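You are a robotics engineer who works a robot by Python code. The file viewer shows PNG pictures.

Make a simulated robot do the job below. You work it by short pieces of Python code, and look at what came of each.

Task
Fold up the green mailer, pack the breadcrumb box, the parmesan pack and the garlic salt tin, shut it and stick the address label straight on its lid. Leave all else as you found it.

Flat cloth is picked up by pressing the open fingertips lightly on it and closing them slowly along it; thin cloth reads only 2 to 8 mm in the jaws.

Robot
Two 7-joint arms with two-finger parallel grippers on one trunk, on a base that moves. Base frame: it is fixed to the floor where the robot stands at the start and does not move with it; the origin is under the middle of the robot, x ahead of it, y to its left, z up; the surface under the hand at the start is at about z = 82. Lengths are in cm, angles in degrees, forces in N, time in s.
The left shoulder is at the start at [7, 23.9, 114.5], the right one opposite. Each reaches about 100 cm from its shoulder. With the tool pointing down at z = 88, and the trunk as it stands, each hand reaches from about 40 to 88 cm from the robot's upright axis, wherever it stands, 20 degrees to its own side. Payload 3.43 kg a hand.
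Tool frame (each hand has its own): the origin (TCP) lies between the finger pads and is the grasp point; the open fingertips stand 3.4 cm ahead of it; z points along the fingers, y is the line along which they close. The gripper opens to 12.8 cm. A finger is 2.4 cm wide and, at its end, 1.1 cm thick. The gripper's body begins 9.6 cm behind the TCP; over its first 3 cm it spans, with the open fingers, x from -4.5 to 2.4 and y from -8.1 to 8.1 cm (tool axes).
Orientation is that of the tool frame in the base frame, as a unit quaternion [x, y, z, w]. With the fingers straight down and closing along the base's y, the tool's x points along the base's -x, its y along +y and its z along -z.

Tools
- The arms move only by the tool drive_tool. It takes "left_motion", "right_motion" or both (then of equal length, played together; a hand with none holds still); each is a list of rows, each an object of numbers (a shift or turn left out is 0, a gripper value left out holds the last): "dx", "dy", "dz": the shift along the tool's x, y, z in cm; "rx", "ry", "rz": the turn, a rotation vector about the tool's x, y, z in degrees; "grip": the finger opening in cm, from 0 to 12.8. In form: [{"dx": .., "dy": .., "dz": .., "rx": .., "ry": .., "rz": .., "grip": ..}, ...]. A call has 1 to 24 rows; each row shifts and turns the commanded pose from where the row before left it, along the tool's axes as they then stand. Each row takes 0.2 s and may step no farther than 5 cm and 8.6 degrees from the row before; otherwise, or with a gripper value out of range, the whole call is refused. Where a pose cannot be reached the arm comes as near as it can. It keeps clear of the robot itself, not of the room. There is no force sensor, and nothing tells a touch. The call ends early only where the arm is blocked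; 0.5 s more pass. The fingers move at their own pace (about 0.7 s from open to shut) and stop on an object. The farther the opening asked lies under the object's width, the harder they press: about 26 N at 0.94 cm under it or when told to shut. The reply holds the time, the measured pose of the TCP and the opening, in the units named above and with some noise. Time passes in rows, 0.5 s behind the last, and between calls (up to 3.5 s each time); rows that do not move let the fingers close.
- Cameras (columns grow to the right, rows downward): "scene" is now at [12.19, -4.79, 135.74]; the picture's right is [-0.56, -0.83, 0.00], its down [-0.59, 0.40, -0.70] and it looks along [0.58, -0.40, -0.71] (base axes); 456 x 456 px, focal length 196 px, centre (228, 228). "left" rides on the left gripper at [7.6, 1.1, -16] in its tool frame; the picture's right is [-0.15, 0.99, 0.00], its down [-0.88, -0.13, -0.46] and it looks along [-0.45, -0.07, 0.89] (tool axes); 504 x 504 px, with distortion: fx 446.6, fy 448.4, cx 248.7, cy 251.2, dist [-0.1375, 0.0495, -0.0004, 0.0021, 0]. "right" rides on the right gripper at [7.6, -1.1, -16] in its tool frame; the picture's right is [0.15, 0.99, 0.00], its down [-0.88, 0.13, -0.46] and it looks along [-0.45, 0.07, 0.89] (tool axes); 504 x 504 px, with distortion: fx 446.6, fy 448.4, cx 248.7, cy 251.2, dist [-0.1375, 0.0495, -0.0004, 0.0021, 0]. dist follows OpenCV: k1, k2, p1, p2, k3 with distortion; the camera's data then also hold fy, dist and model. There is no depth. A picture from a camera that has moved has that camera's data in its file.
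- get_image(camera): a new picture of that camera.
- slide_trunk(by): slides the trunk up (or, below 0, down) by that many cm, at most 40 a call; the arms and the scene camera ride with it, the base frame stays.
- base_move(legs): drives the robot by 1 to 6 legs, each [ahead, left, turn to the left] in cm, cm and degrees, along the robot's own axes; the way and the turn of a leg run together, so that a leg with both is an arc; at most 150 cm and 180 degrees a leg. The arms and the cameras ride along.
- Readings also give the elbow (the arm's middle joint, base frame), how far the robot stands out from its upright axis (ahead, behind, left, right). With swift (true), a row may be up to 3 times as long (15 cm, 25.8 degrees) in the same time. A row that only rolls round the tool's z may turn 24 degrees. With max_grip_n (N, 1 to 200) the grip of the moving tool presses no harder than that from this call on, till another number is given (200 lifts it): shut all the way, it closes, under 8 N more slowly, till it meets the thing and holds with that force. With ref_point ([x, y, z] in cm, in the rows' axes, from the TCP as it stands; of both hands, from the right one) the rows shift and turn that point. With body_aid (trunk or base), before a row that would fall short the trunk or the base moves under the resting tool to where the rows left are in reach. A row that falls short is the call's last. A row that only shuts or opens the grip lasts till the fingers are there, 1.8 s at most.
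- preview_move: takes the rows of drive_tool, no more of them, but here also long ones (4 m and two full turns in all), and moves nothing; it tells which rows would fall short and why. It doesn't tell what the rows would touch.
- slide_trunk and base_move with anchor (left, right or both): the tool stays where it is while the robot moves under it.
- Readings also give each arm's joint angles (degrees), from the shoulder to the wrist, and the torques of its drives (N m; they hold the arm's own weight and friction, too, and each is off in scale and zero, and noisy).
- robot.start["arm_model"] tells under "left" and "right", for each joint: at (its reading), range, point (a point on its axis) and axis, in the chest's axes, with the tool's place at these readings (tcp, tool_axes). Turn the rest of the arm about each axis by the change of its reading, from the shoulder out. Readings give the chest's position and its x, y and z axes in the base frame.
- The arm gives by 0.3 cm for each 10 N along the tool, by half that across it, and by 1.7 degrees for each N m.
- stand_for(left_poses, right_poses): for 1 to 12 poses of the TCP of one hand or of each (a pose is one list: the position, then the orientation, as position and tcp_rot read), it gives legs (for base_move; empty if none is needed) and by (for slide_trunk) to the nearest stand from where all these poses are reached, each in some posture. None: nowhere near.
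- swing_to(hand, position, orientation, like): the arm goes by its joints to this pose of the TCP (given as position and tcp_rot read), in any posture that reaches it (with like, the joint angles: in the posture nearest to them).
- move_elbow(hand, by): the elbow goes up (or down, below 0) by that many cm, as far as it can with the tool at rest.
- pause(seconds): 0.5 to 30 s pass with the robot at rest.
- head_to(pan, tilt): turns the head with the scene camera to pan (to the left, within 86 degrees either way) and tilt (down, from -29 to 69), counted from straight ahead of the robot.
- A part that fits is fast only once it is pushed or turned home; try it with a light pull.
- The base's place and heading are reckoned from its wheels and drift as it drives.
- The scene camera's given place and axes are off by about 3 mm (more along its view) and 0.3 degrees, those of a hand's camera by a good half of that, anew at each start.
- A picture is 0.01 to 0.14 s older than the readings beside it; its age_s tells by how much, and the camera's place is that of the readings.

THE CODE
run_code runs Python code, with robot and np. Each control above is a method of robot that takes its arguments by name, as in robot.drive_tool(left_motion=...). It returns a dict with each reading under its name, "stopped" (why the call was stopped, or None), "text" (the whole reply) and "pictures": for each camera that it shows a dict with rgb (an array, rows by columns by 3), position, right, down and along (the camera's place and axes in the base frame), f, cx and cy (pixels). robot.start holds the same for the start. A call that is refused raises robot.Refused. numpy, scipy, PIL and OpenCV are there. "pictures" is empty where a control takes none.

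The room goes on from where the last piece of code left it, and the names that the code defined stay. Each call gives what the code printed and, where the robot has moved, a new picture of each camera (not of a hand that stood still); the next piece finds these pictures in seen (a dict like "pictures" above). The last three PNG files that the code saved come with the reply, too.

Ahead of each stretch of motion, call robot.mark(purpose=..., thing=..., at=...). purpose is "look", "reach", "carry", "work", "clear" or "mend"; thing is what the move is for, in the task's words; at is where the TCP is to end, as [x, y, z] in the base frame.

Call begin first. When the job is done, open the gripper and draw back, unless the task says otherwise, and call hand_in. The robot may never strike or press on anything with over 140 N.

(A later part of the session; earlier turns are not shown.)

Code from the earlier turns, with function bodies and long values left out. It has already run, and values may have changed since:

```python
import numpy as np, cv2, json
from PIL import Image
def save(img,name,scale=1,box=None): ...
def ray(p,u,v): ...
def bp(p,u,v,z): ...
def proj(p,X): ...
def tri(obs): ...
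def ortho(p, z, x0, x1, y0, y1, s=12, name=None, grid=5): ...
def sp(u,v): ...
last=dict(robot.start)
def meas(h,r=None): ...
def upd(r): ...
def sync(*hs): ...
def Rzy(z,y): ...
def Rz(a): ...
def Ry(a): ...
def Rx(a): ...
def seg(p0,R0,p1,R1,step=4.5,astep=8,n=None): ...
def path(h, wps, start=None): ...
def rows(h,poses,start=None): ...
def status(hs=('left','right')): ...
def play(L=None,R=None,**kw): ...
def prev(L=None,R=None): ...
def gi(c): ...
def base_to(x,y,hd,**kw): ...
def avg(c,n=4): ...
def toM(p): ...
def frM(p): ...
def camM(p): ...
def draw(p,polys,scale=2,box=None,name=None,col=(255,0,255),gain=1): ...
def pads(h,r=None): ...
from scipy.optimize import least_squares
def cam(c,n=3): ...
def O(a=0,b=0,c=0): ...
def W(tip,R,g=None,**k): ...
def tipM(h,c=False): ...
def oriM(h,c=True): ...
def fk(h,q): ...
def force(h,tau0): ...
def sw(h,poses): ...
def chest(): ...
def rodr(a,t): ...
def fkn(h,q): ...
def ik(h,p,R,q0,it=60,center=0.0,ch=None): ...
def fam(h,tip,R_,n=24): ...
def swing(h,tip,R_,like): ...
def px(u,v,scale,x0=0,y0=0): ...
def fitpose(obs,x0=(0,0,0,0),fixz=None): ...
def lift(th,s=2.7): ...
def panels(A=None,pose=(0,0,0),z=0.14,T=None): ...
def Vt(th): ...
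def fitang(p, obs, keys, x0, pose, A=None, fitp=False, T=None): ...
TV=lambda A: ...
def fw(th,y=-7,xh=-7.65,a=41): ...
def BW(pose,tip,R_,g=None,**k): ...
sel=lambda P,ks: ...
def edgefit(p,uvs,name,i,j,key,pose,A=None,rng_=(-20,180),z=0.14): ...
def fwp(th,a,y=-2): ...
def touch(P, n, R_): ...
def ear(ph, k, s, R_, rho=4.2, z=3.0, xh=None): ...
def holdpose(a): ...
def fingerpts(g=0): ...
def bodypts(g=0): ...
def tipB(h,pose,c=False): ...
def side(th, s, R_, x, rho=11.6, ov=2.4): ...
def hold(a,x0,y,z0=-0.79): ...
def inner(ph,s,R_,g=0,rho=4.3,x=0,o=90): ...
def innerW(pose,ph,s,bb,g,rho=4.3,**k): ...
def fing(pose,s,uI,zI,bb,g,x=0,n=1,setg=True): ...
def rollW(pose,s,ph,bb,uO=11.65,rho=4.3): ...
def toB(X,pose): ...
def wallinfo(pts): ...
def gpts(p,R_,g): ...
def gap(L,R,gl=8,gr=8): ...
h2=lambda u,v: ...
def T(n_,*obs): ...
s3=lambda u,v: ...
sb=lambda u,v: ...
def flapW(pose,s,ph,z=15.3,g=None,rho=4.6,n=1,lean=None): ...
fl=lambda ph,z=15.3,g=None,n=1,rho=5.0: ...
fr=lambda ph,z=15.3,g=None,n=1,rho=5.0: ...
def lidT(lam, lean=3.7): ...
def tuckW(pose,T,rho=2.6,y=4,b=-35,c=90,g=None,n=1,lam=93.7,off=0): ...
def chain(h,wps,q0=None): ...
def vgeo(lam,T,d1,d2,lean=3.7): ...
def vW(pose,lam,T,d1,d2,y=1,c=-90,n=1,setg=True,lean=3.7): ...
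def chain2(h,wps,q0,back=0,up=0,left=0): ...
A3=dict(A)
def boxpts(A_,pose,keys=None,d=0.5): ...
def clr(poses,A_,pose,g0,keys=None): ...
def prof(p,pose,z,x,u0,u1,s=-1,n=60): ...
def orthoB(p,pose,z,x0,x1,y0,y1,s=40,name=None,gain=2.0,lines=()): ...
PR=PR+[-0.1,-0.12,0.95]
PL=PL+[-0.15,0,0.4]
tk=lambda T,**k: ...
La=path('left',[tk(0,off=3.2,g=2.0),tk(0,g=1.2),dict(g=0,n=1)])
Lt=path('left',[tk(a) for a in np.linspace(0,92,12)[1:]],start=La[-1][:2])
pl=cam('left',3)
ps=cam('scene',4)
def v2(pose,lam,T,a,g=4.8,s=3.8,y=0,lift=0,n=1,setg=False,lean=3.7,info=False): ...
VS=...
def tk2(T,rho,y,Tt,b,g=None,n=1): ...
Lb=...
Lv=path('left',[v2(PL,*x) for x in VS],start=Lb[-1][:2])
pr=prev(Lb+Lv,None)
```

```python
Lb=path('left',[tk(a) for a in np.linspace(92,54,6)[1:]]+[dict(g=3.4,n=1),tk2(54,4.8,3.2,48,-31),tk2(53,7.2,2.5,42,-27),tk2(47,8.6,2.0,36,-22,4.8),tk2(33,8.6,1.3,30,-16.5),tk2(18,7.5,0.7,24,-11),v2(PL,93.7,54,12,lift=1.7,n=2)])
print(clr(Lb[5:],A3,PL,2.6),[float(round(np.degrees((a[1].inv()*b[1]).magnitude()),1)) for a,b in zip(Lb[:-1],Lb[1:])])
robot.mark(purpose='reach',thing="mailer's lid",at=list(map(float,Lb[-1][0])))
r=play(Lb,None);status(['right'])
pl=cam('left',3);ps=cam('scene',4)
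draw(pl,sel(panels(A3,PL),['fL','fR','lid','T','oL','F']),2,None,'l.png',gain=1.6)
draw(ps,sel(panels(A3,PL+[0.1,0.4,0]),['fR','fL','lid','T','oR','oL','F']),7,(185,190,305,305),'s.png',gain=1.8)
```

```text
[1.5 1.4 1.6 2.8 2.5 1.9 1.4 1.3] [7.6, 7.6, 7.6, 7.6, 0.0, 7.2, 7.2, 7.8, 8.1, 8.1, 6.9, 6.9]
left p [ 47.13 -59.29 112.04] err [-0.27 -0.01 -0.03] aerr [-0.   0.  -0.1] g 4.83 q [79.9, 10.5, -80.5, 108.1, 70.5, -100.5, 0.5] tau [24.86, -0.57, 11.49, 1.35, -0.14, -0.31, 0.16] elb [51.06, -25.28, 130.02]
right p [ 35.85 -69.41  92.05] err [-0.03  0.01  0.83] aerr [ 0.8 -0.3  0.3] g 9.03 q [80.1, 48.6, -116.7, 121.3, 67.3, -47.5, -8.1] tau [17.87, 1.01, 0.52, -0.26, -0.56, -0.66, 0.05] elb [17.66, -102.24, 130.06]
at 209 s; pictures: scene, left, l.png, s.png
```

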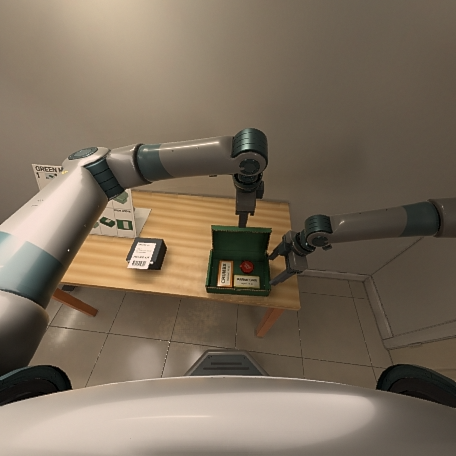

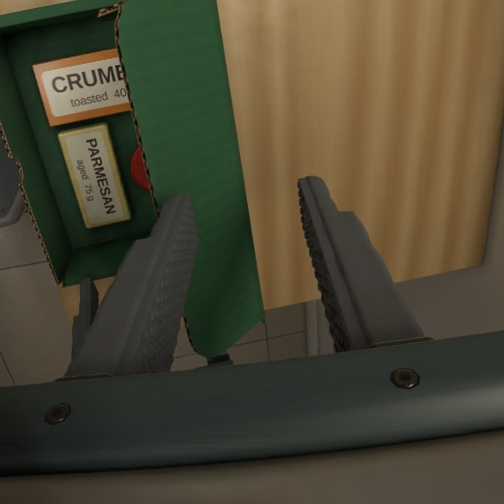

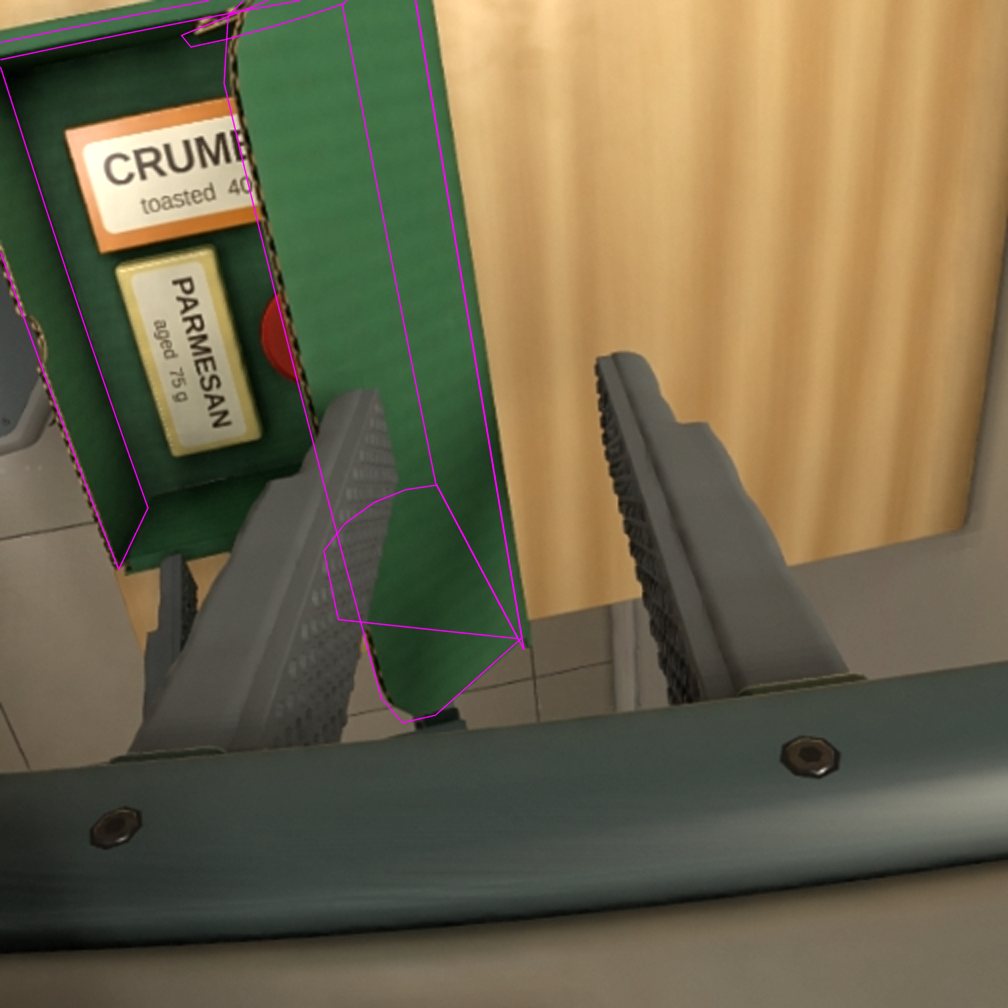

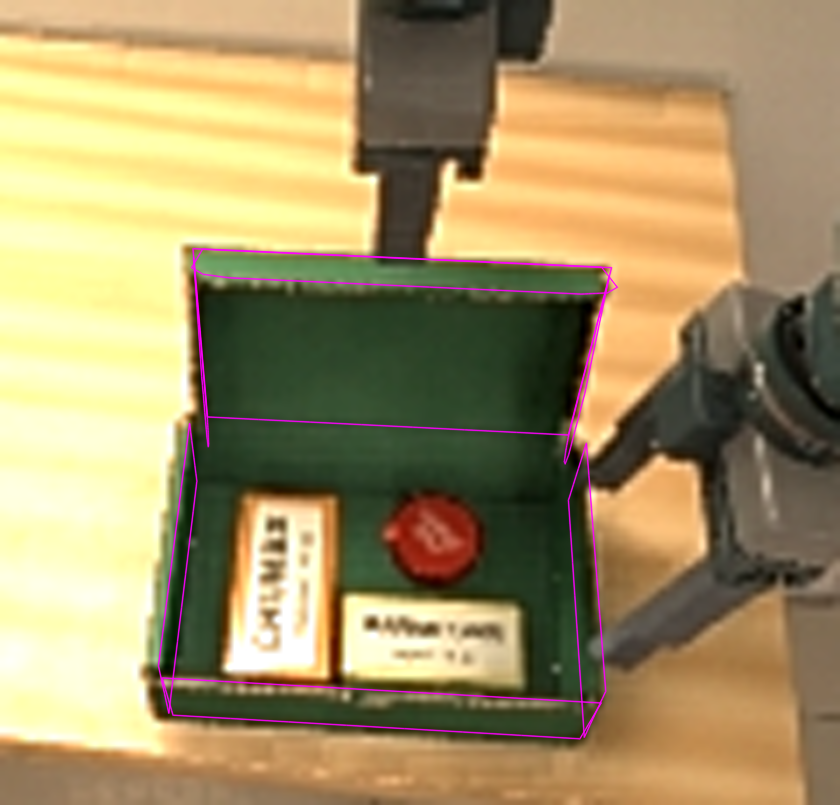

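```python
pr_=cam('right',3)
a=orthoB(pl,PL,6.9,-10,3,-13,13,36,'l.png',gain=2.0)
a=orthoB(pr_,PR,7.0,-9,9,-14,-8,50,gain=2.5);b=orthoB(pr_,PR,0,-9,9,-14,-8,50,gain=1.5)
Image.fromarray(np.concatenate([a,b],1)).save('r.png');print(PL,PR,tipB('right',PR))
```

```text
[-1.98868596 -4.82525453 -3.4296879 ] [-1.96868596 -4.97525453 -3.7796879 ] [ -0.0390287  -12.05047352   6.76429356]
at 209 s; pictures: l.png, r.png
```

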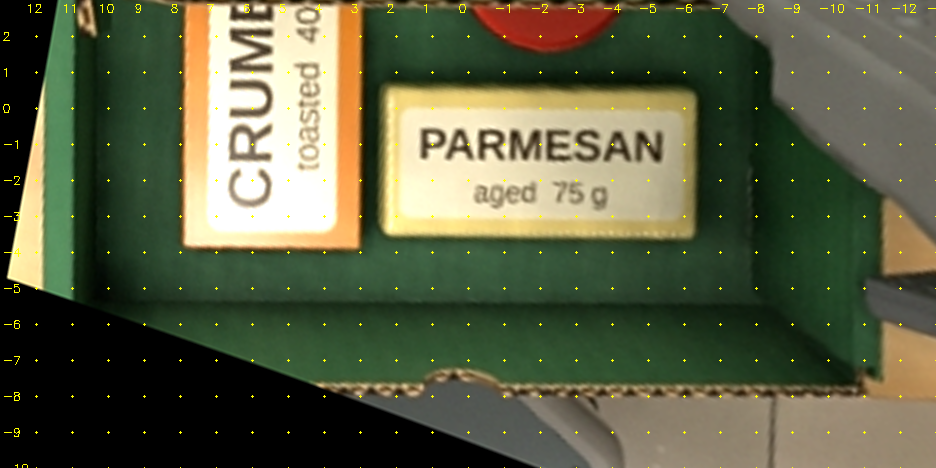

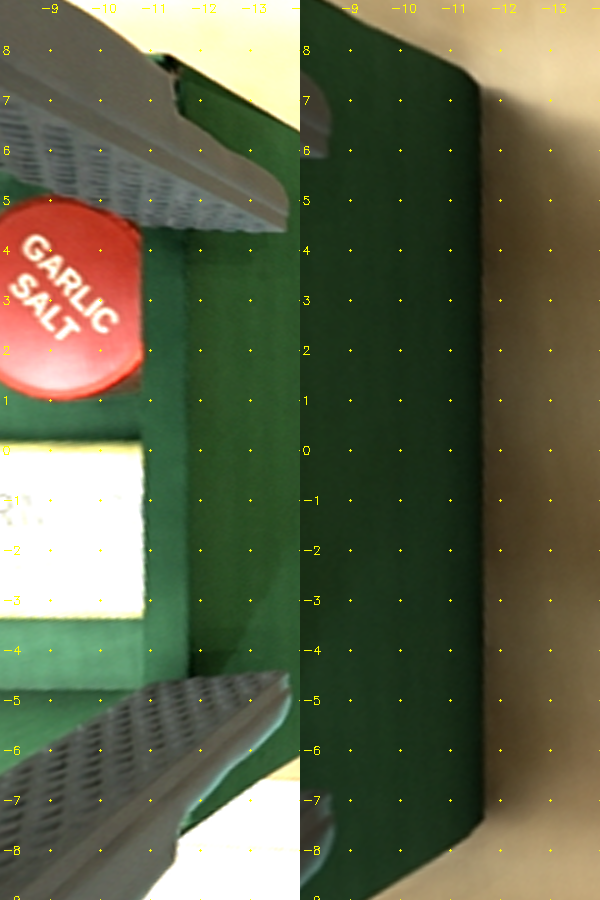

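```python
PL=PL+[0.03,0.1,-0.3];LN=4.2
Lv=path('left',[v2(PL,*x,lean=LN) for x in[(93.7,54,12),(86,58,12),(79,63,12),(72,69,12),(65,76,12),(58,83,12)]])
robot.mark(purpose='work',thing="mailer's lid",at=list(map(float,Lv[-1][0])))
r=play(Lv,None);status(['right'])
pl=cam('left',3);ps=cam('scene',4);pr_=cam('right',3)
A3.update(B=90-LN,lid=90+LN-58,T=83)
draw(pl,sel(panels(A3,PL),['fL','lid','T','oL','F']),2,None,'l.png',gain=1.6)
draw(pr_,sel(panels(A3,PR),['fR','lid','T','F']),2,None,'r.png',gain=2.2)
draw(ps,[],7,(185,190,305,305),'s.png',gain=2.2)
```

```text
left p [ 38.22 -56.18 103.68] err [-0.32  0.06  0.14] aerr [-0.1  0.3 -0.3] g 4.88 q [74.2, 10.6, -91.0, 120.9, 63.2, -97.6, 14.8] tau [20.13, -0.57, 9.53, 1.69, -0.12, -0.54, 0.17] elb [50.12, -25.04, 125.0]
right p [ 35.87 -69.43  92.  ] err [-0.01 -0.01  0.78] aerr [ 0.9 -0.3  0.1] g 9.03 q [80.0, 48.6, -116.7, 121.1, 67.4, -47.4, -8.2] tau [17.47, 1.45, 0.54, 0.14, -0.56, -0.87, 0.11] elb [17.85, -101.81, 129.76]
at 211 s; pictures: scene, left, l.png, r.png, s.png
```

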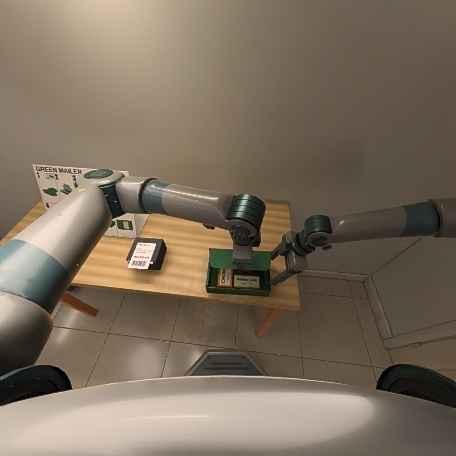

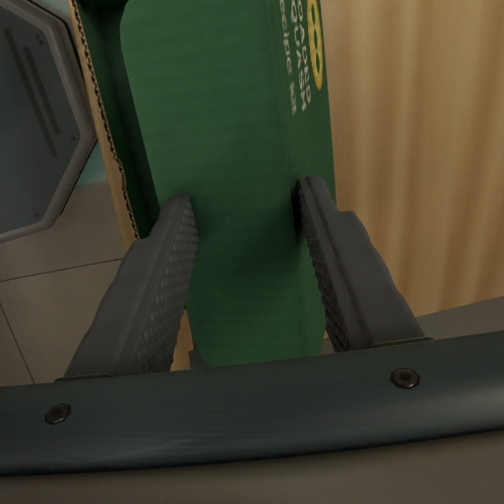

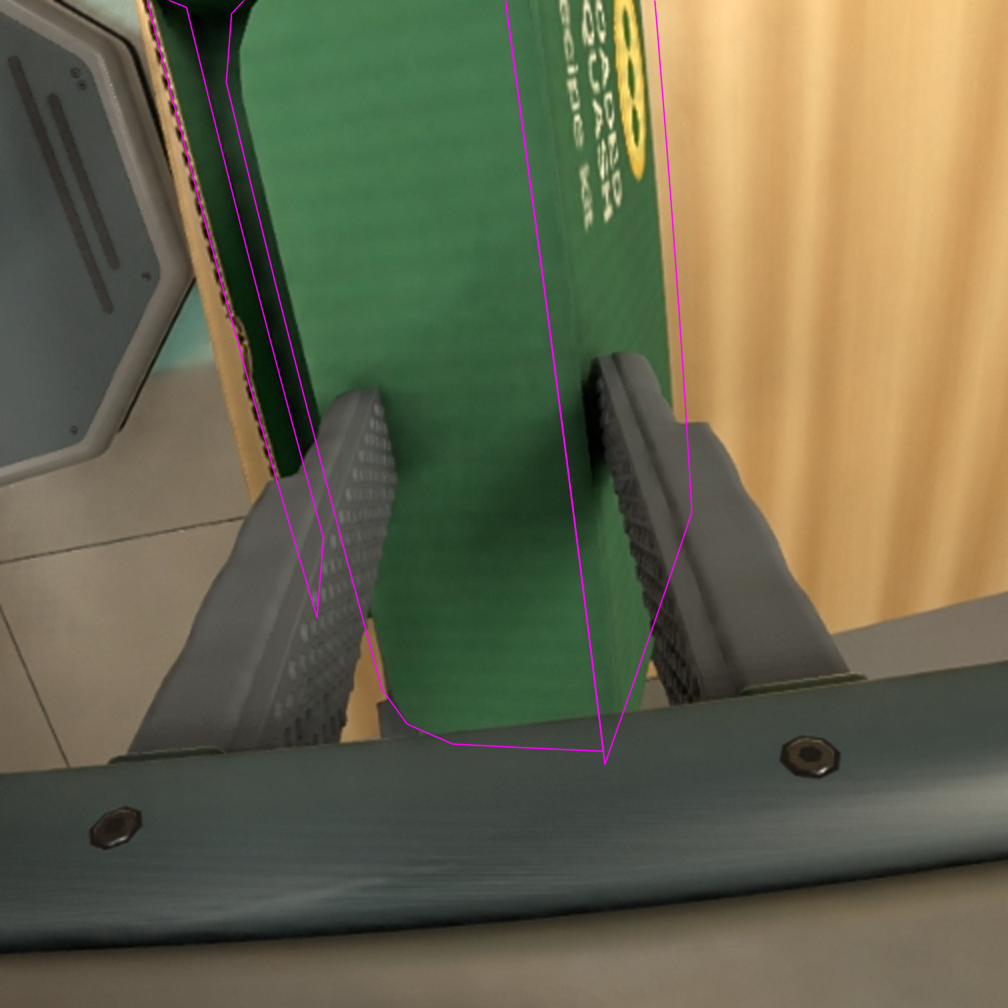

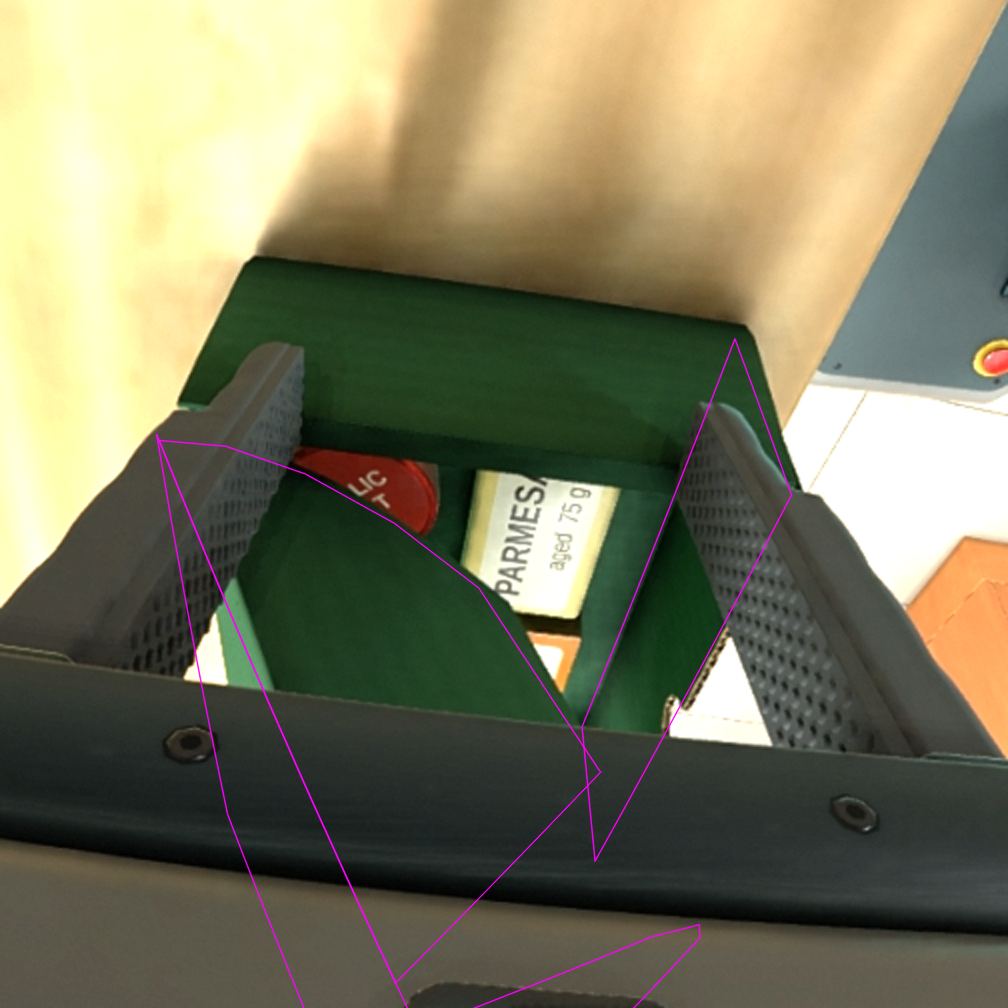

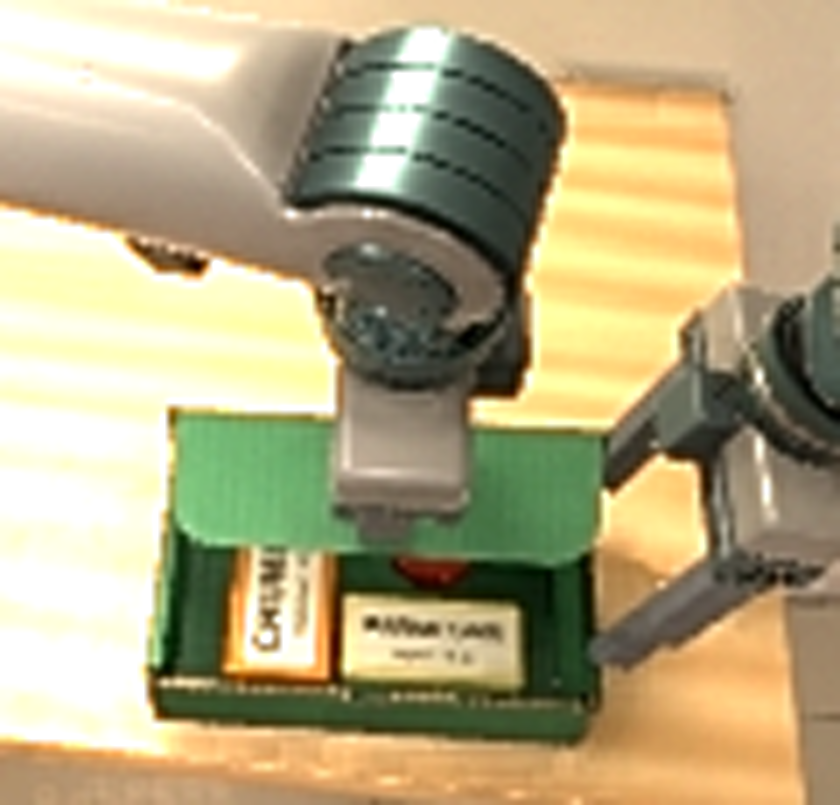

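```python
LN=3.5
Lv=path('left',[v2(PL,*x,lean=LN) for x in[(52,88,12),(46,92,12),(40,95,15),(35,97,19),(30,98,23)]])
robot.mark(purpose='work',thing="mailer's lid",at=list(map(float,Lv[-1][0])))
r=play(Lv,None);status(['right'])
pl=cam('left',3);ps=cam('scene',4);pr_=cam('right',3)
A3.update(B=90-LN,lid=90+LN-30,T=98)
draw(pl,sel(panels(A3,PL),['lid','T','F']),2,None,'l.png',gain=1.6)
draw(pr_,sel(panels(A3,PR),['fR','lid','T','F']),2,None,'r.png',gain=2.2)
draw(ps,[],7,(185,220,305,305),'s.png',gain=2.2)
```

```text
left p [ 34.41 -54.89  97.02] err [-0.56  0.15  0.27] aerr [-0.2  0.6 -0.2] g 4.94 q [68.4, 8.1, -103.3, 127.0, 42.7, -100.4, 25.7] tau [19.59, -1.25, 9.91, 2.72, -0.48, -0.69, 0.1] elb [48.25, -26.36, 119.89]
right p [ 35.87 -69.44  92.  ] err [-0.01 -0.02  0.78] aerr [ 0.9 -0.3  0.1] g 9.03 q [80.3, 48.6, -116.6, 121.3, 67.7, -47.6, -8.3] tau [17.04, 2.25, -0.26, 0.23, -0.67, -0.76, 0.15] elb [17.64, -101.88, 129.92]
at 213 s; pictures: scene, left, l.png, r.png, s.png
```

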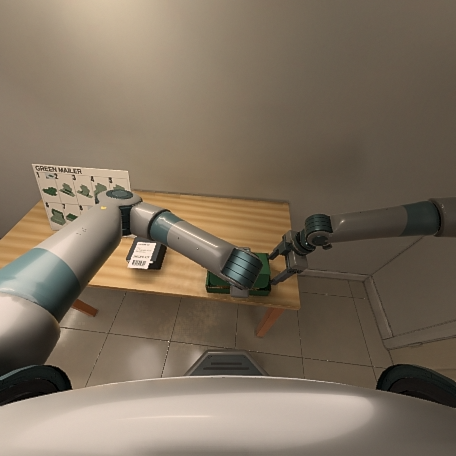

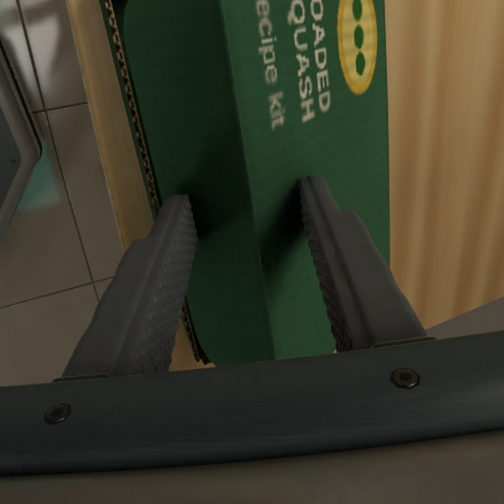

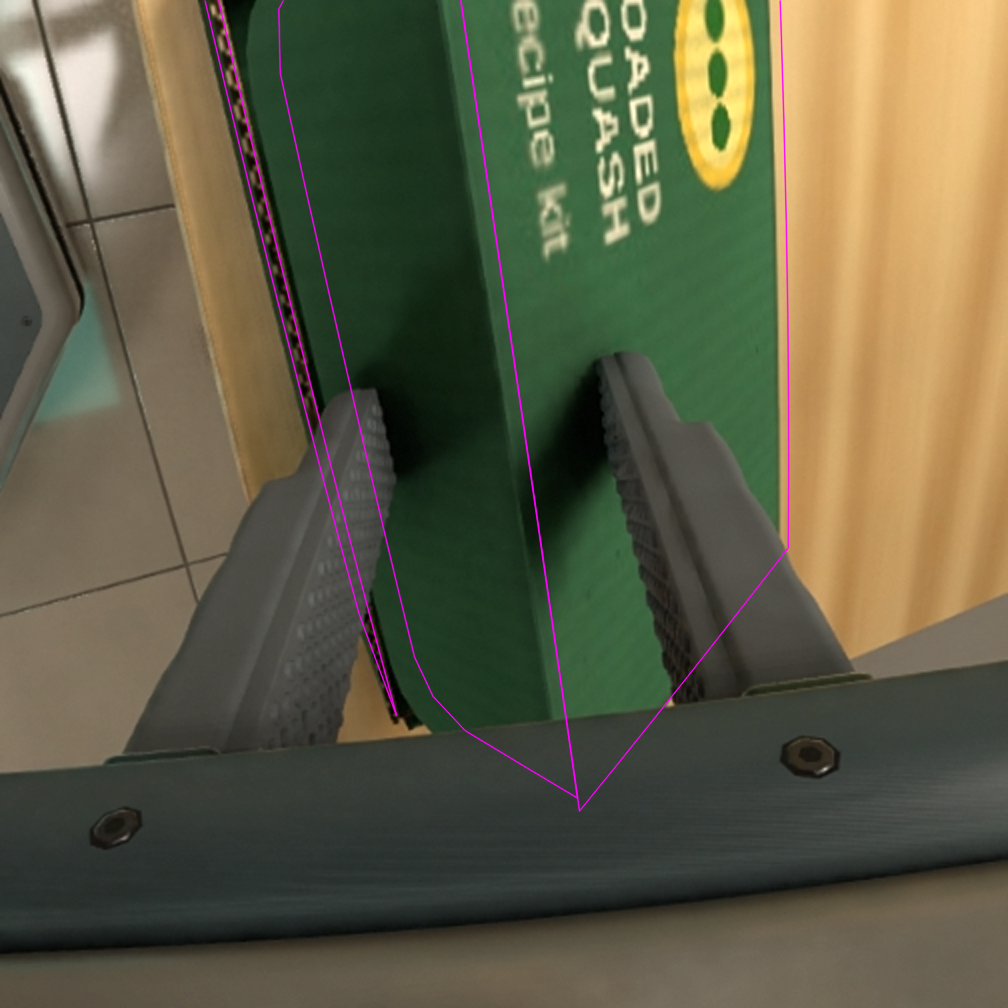

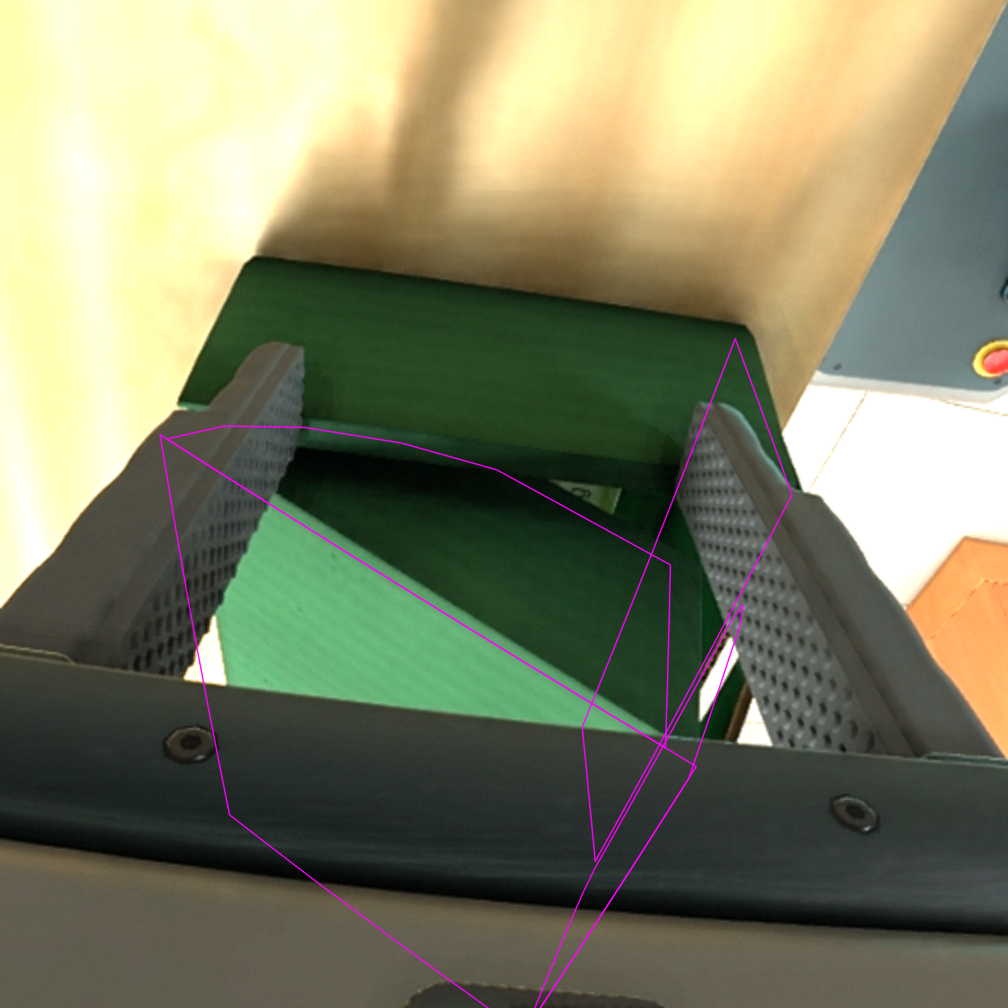

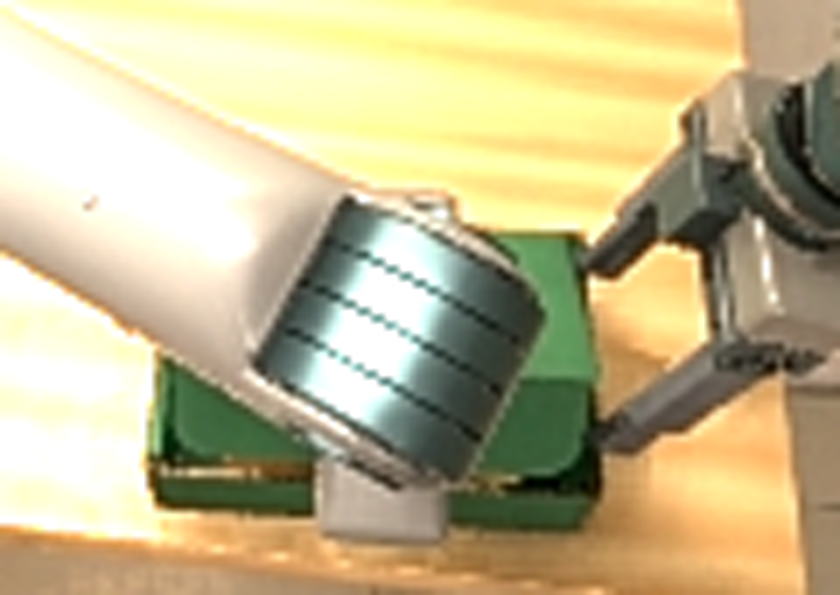

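```python
def xzray(p,pose,uv):
    o,d=ray(p,*uv);o=toB(o,pose);d=Rz(-pose[2]).apply(d);return o[[0,2]],d[[0,2]]/np.linalg.norm(d[[0,2]])
def side(p,pose,uvs,P):
    out=[]
    for uv in uvs:
        o,d=xzray(p,pose,uv);v=P-o;out.append(d[0]*v[1]-d[1]*v[0])
    return out
def prof2(lean,lam,T):
    C,Rl,H=lidT(lam,lean);l=np.radians(lam);t=np.radians(T-lam);C=C[[0,2]];H=H[[0,2]]
    nL=np.array([np.sin(l),np.cos(l)]);uT=np.array([-np.cos(t),-np.sin(t)]);nT=np.array([-np.sin(t),np.cos(t)])
    return H+0.14*nL,C+0.14*(nL+nT)/np.linalg.norm(nL+nT),C+6.15*uT+0.14*nT
def fitlid(p,pose,uH,uC,uT,x0):
    def f(x):
        H,C,Tt=prof2(*x);return side(p,pose,uH,H)+side(p,pose,uC,C)+side(p,pose,uT,Tt)
    s=least_squares(f,x0);print('lean,lam,T',s.x.round(1),'res',s.fun.round(2),[v.round(2) for v in prof2(*s.x)]);return s.x
h2=lambda L:[px(u,v,2,0,0) for u,v in L]
fitlid(pl,PL,h2([(772,10),(777,300),(778,500)]),h2([(447,10),(497,330),(546,700)]),h2([(247,70),(283,230),(318,390),(392,650)]),[2,30,95])
print(side(pl,PL,h2([(222,30),(262,200),(308,400)]),np.array([-7.83,6.76])),tipB('left',PL),tipB('left',PL,True))
draw(pl,[],6,(90,0,220,150),'l.png',gain=2.6)
```

```text
lean,lam,T [-1.3 31.2 97. ] res [-0.08  0.02  0.05 -0.05 -0.06  0.11 -0.01  0.02  0.1  -0.11] [array([7.29, 6.99]), array([-5.23, 14.5 ]), array([-7.84,  8.82])]
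[np.float64(0.07075853518271513), np.float64(0.07403345051861177), np.float64(0.1576975462741248)] [-4.73139199 -0.06276131 11.82778186] [-4.12061083e+00  3.62461260e-15  1.15743482e+01]
at 213 s; pictures: l.png
```

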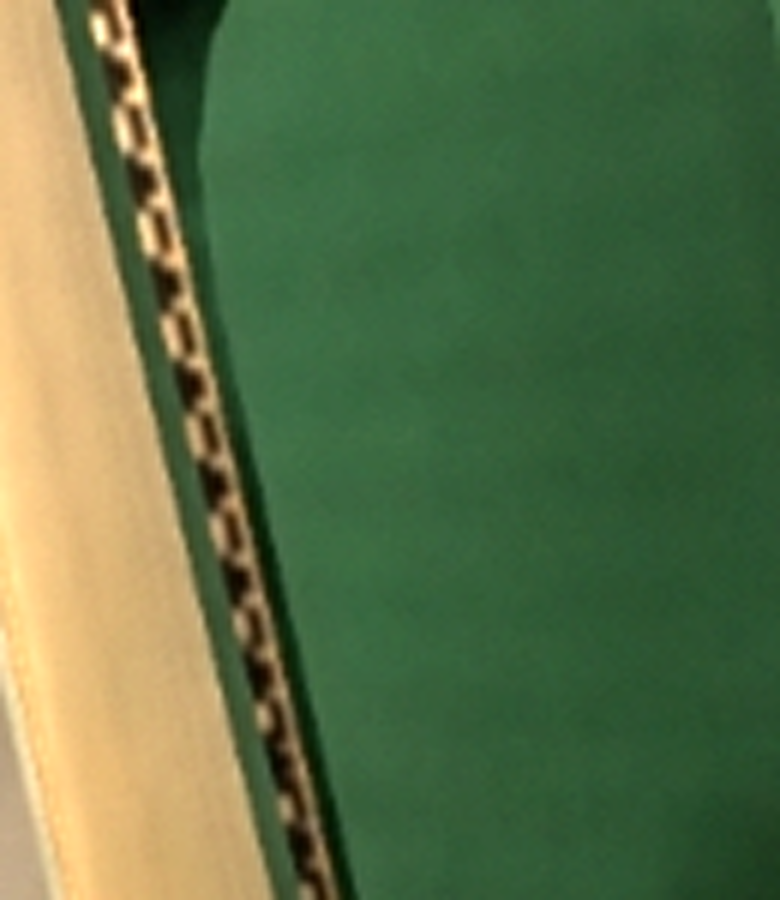

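```python
def vp(P2,a,g=4.8,n=1,setg=False,y=0):
    aa=np.radians(a);return BW(PL,[P2[0]+g/2*np.cos(aa),y,P2[1]+g/2*np.sin(aa)],O(a,0,-90),g if setg else None,n=n)
v2(PL,30,98,23,lean=3.5,info=True)
for x in[(27,103,26),(24,103,28),(20,102,31)]: v2(PL,*x,lean=-0.5,info=True)
Lv=path('left',[vp((-5.9,10.1),24.5),vp((-5.95,9.45),26.5)])
robot.mark(purpose='work',thing="mailer's lid and tuck",at=list(map(float,Lv[-1][0])))
r=play(Lv,None);status(['right'])
pl=cam('left',3);pr_=cam('right',3)
draw(pl,[],2,None,'l.png',gain=2.0)
draw(pl,[],6,(90,0,220,150),'l2.png',gain=2.6)
```

```text
30 98 23 P2 [-6.33 10.64] f1 clear -0.09 at d1 3.3 tucktip [-7.08  8.41]
27 103 26 P2 [-6.66  9.8 ] f1 clear -0.04 at d1 3.6 tucktip [-7.1   7.49]
24 103 28 P2 [-6.8   9.06] f1 clear -0.09 at d1 3.7 tucktip [-7.11  6.73]
20 102 31 P2 [-6.98  8.09] f1 clear -0.16 at d1 3.7 tucktip [-7.17  5.74]
left p [ 34.73 -54.88  95.76] err [-0.37  0.2   0.15] aerr [-0.   0.6 -0.4] g 4.9 q [67.3, 7.4, -106.2, 126.9, 37.6, -101.3, 26.9] tau [19.85, -1.08, 9.61, 2.47, -0.83, -1.01, 0.16] elb [48.13, -26.55, 118.99]
right p [ 35.87 -69.44  92.  ] err [-0.01 -0.02  0.78] aerr [ 0.9 -0.3  0.1] g 9.03 q [80.3, 48.6, -116.6, 121.2, 67.7, -47.6, -8.3] tau [17.14, 2.39, 0.3, 0.43, -0.6, -0.84, 0.12] elb [17.64, -101.88, 129.92]
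at 214 s; pictures: scene, left, l.png, l2.png
```

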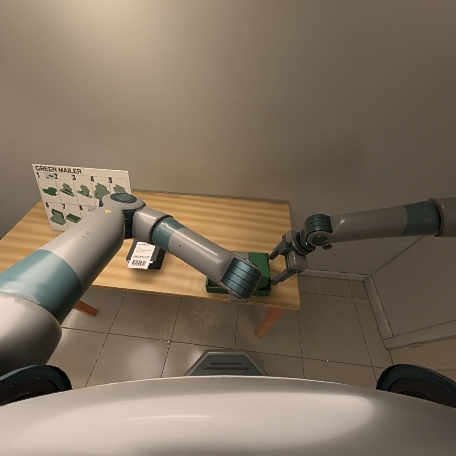

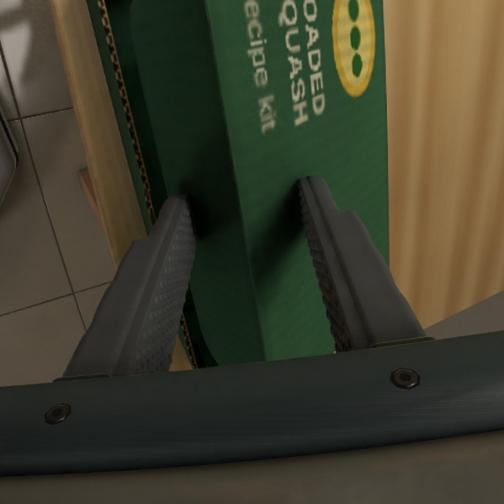

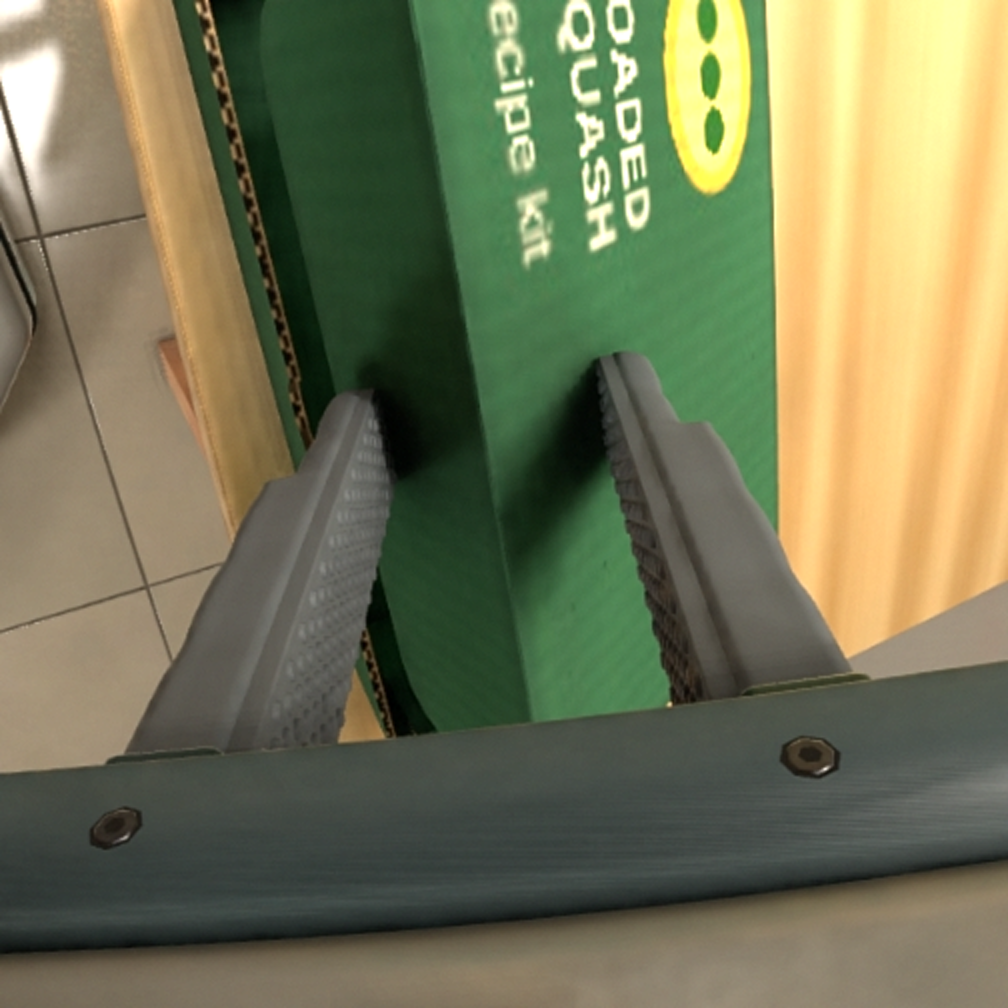

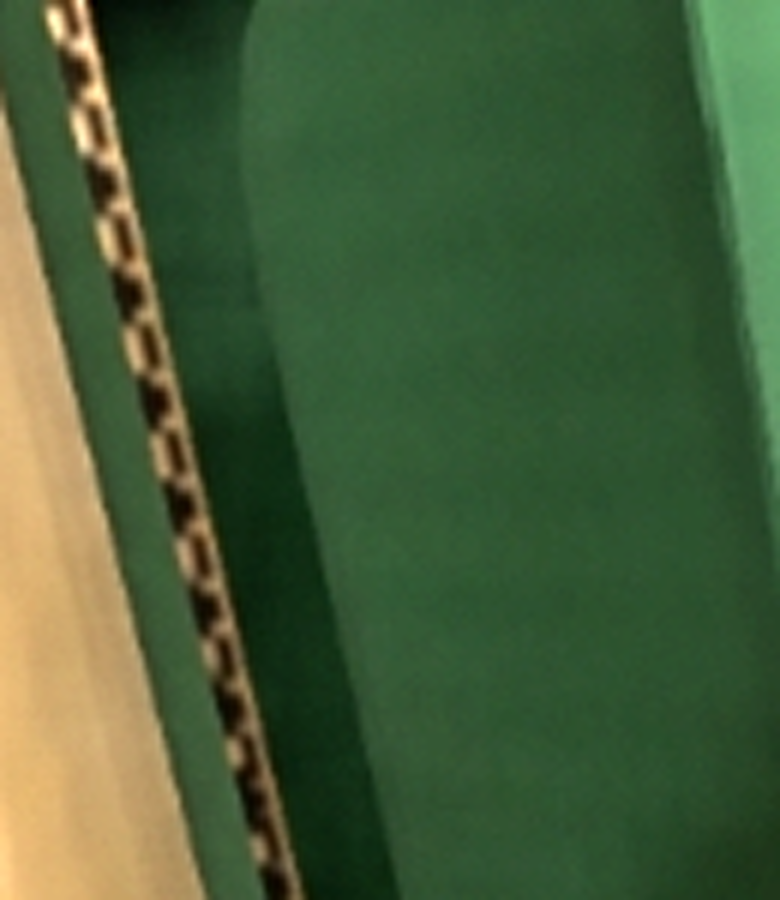

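```python
def vp1(P1,a,g=4.8,n=1,y=0):
    aa=np.radians(a);return BW(PL,[P1[0]-g/2*np.cos(aa),y,P1[1]-g/2*np.sin(aa)],O(a,0,-90),None,n=n)
Lv=path('left',[vp((-6.3,8.55),29),vp((-6.55,7.9),30),vp1((-2.65,9.7),23),vp1((-2.85,9.0),15),vp1((-3.0,8.3),7),vp1((-3.05,7.6),-1),vp1((-3.1,7.05),-7),vp1((-3.1,6.65),-8)])
print(gap(Lv,None,4.8,9),sw('left',Lv))
pr=prev(Lv,None)
if 'every row' in pr['text']:
    robot.mark(purpose='work',thing="mailer's lid and tuck",at=list(map(float,Lv[-1][0])))
    r=play(Lv,None);status(['right']);print(tipB('left',PL),tipB('left',PL,True))
pl=cam('left',3);ps=cam('scene',4);pr_=cam('right',3)
A3.update(B=88,lid=92,T=88)
draw(pl,sel(panels(A3,PL),['lid','F']),2,None,'l.png',gain=1.6)
draw(pr_,sel(panels(A3,PR),['lid','F']),2,None,'r.png',gain=2.2)
draw(ps,[],7,(185,220,305,305),'s.png',gain=2.2)
```

```text
[8.  7.9 7.7 7.5 7.5 7.4 7.4 7.4] [41. 41. 42. 44. 46. 49. 51. 52.]
every row is in reach
left p [ 35.16 -55.21  92.59] err [-0.24 -0.03  0.19] aerr [-0.2  0.2 -0.2] g 4.84 q [66.1, 11.4, -95.4, 107.2, 72.6, -86.9, 3.2] tau [20.32, -1.99, 9.93, 3.38, 0.44, 0.3, 0.11] elb [48.2, -23.96, 118.63]
right p [ 35.87 -69.44  92.  ] err [-0.01 -0.02  0.78] aerr [ 0.9 -0.4  0.2] g 9.03 q [80.3, 48.7, -116.6, 121.5, 67.6, -47.7, -8.1] tau [17.61, 0.86, 0.19, 0.22, -0.42, -0.63, 0.12] elb [17.64, -101.88, 129.92]
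[-5.69559911 -0.11869073  7.17388895] [-5.47664336e+00  3.58444587e-15  6.98401544e+00]
at 216 s; pictures: scene, left, l.png, r.png, s.png
```

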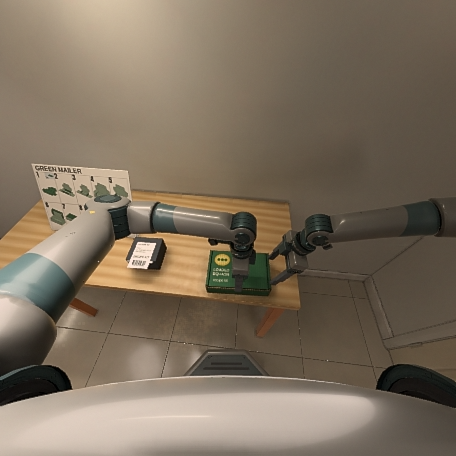

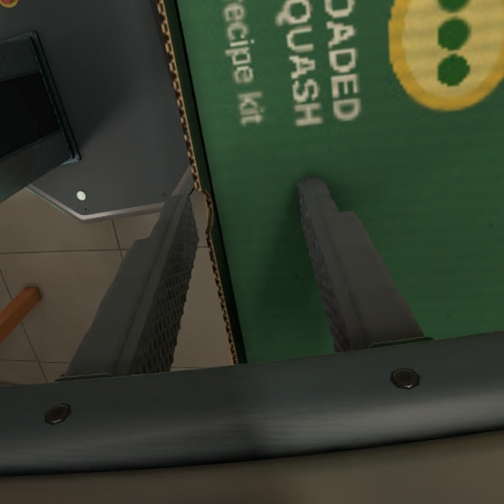

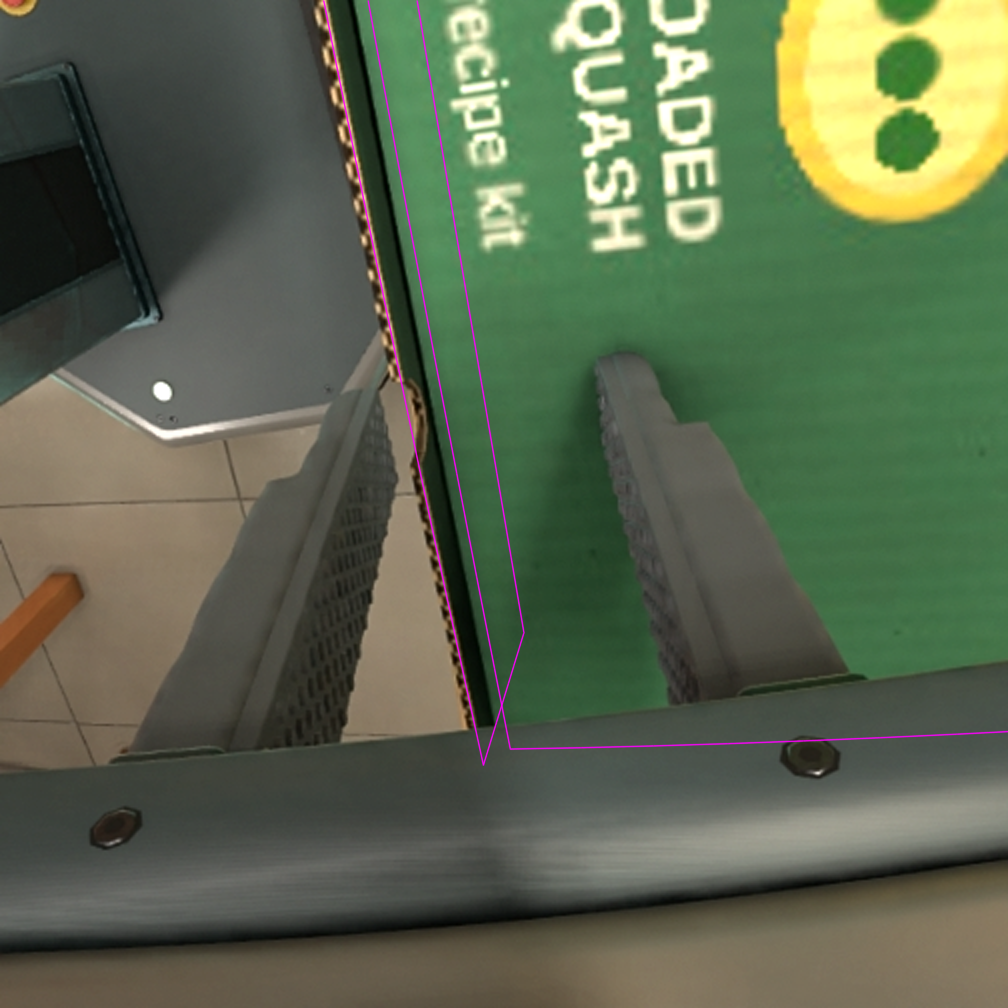

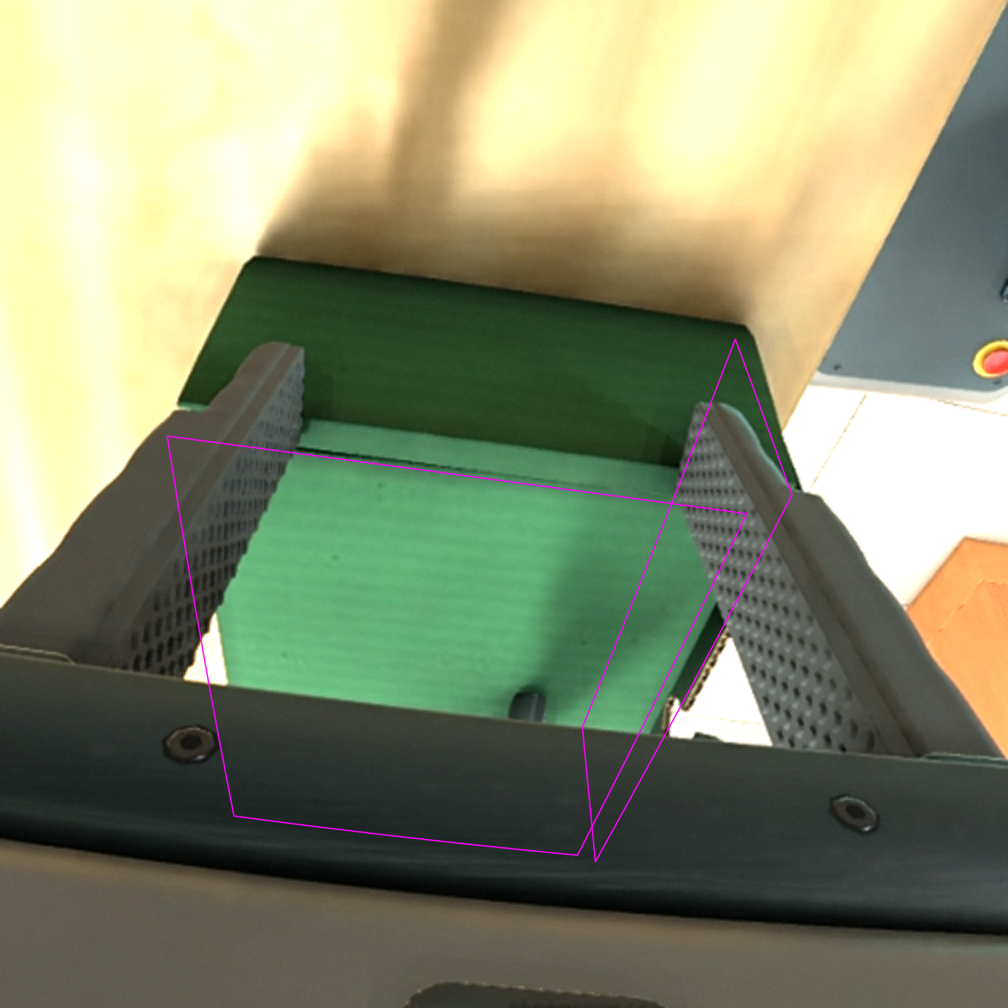

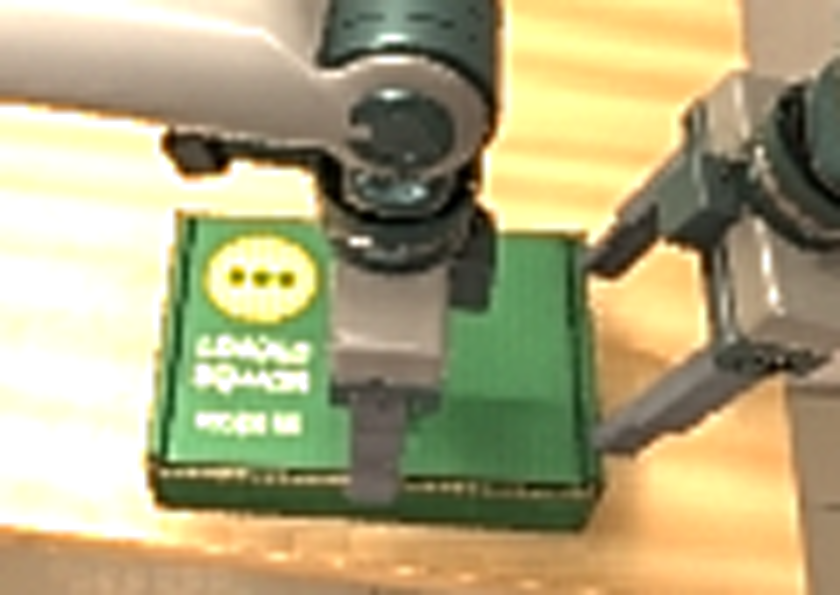

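```python
Lm=path('left',[BW(PL,[-5.5,0,8.6],O(-6,0,-90),n=1),BW(PL,[-5.3,2.5,11],O(16,0,-90),n=3)])
robot.mark(purpose='clear',thing="mailer's lid",at=list(map(float,Lm[-1][0])))
r=play(Lm,None);status(['right'])
pl=cam('left',3);ps=cam('scene',4);pr_=cam('right',3)
A3.update(B=89,lid=91,T=88)
draw(pl,sel(panels(A3,PL),['lid','F']),2,None,'l.png',gain=1.6)
draw(pr_,sel(panels(A3,PR),['lid','F']),2,None,'r.png',gain=2.2)
draw(ps,[],6,(115,220,305,305),'s.png',gain=1.5)
```

```text
left p [ 34.85 -52.43  96.51] err [-0.17 -0.01  0.19] aerr [-0.   0.3 -0.3] g 4.84 q [69.2, 12.1, -102.0, 127.4, 49.3, -96.3, 22.8] tau [19.31, -0.72, 10.41, 4.27, -0.2, -0.43, 0.13] elb [49.06, -23.57, 120.49]
right p [ 35.87 -69.44  92.  ] err [-0.01 -0.02  0.78] aerr [ 1.  -0.3  0.1] g 9.03 q [80.3, 48.7, -116.6, 121.4, 67.6, -47.7, -8.2] tau [17.13, 1.73, 0.21, 0.47, -0.77, -0.74, 0.04] elb [17.64, -101.88, 129.92]
at 217 s; pictures: scene, left, l.png, r.png, s.png
```

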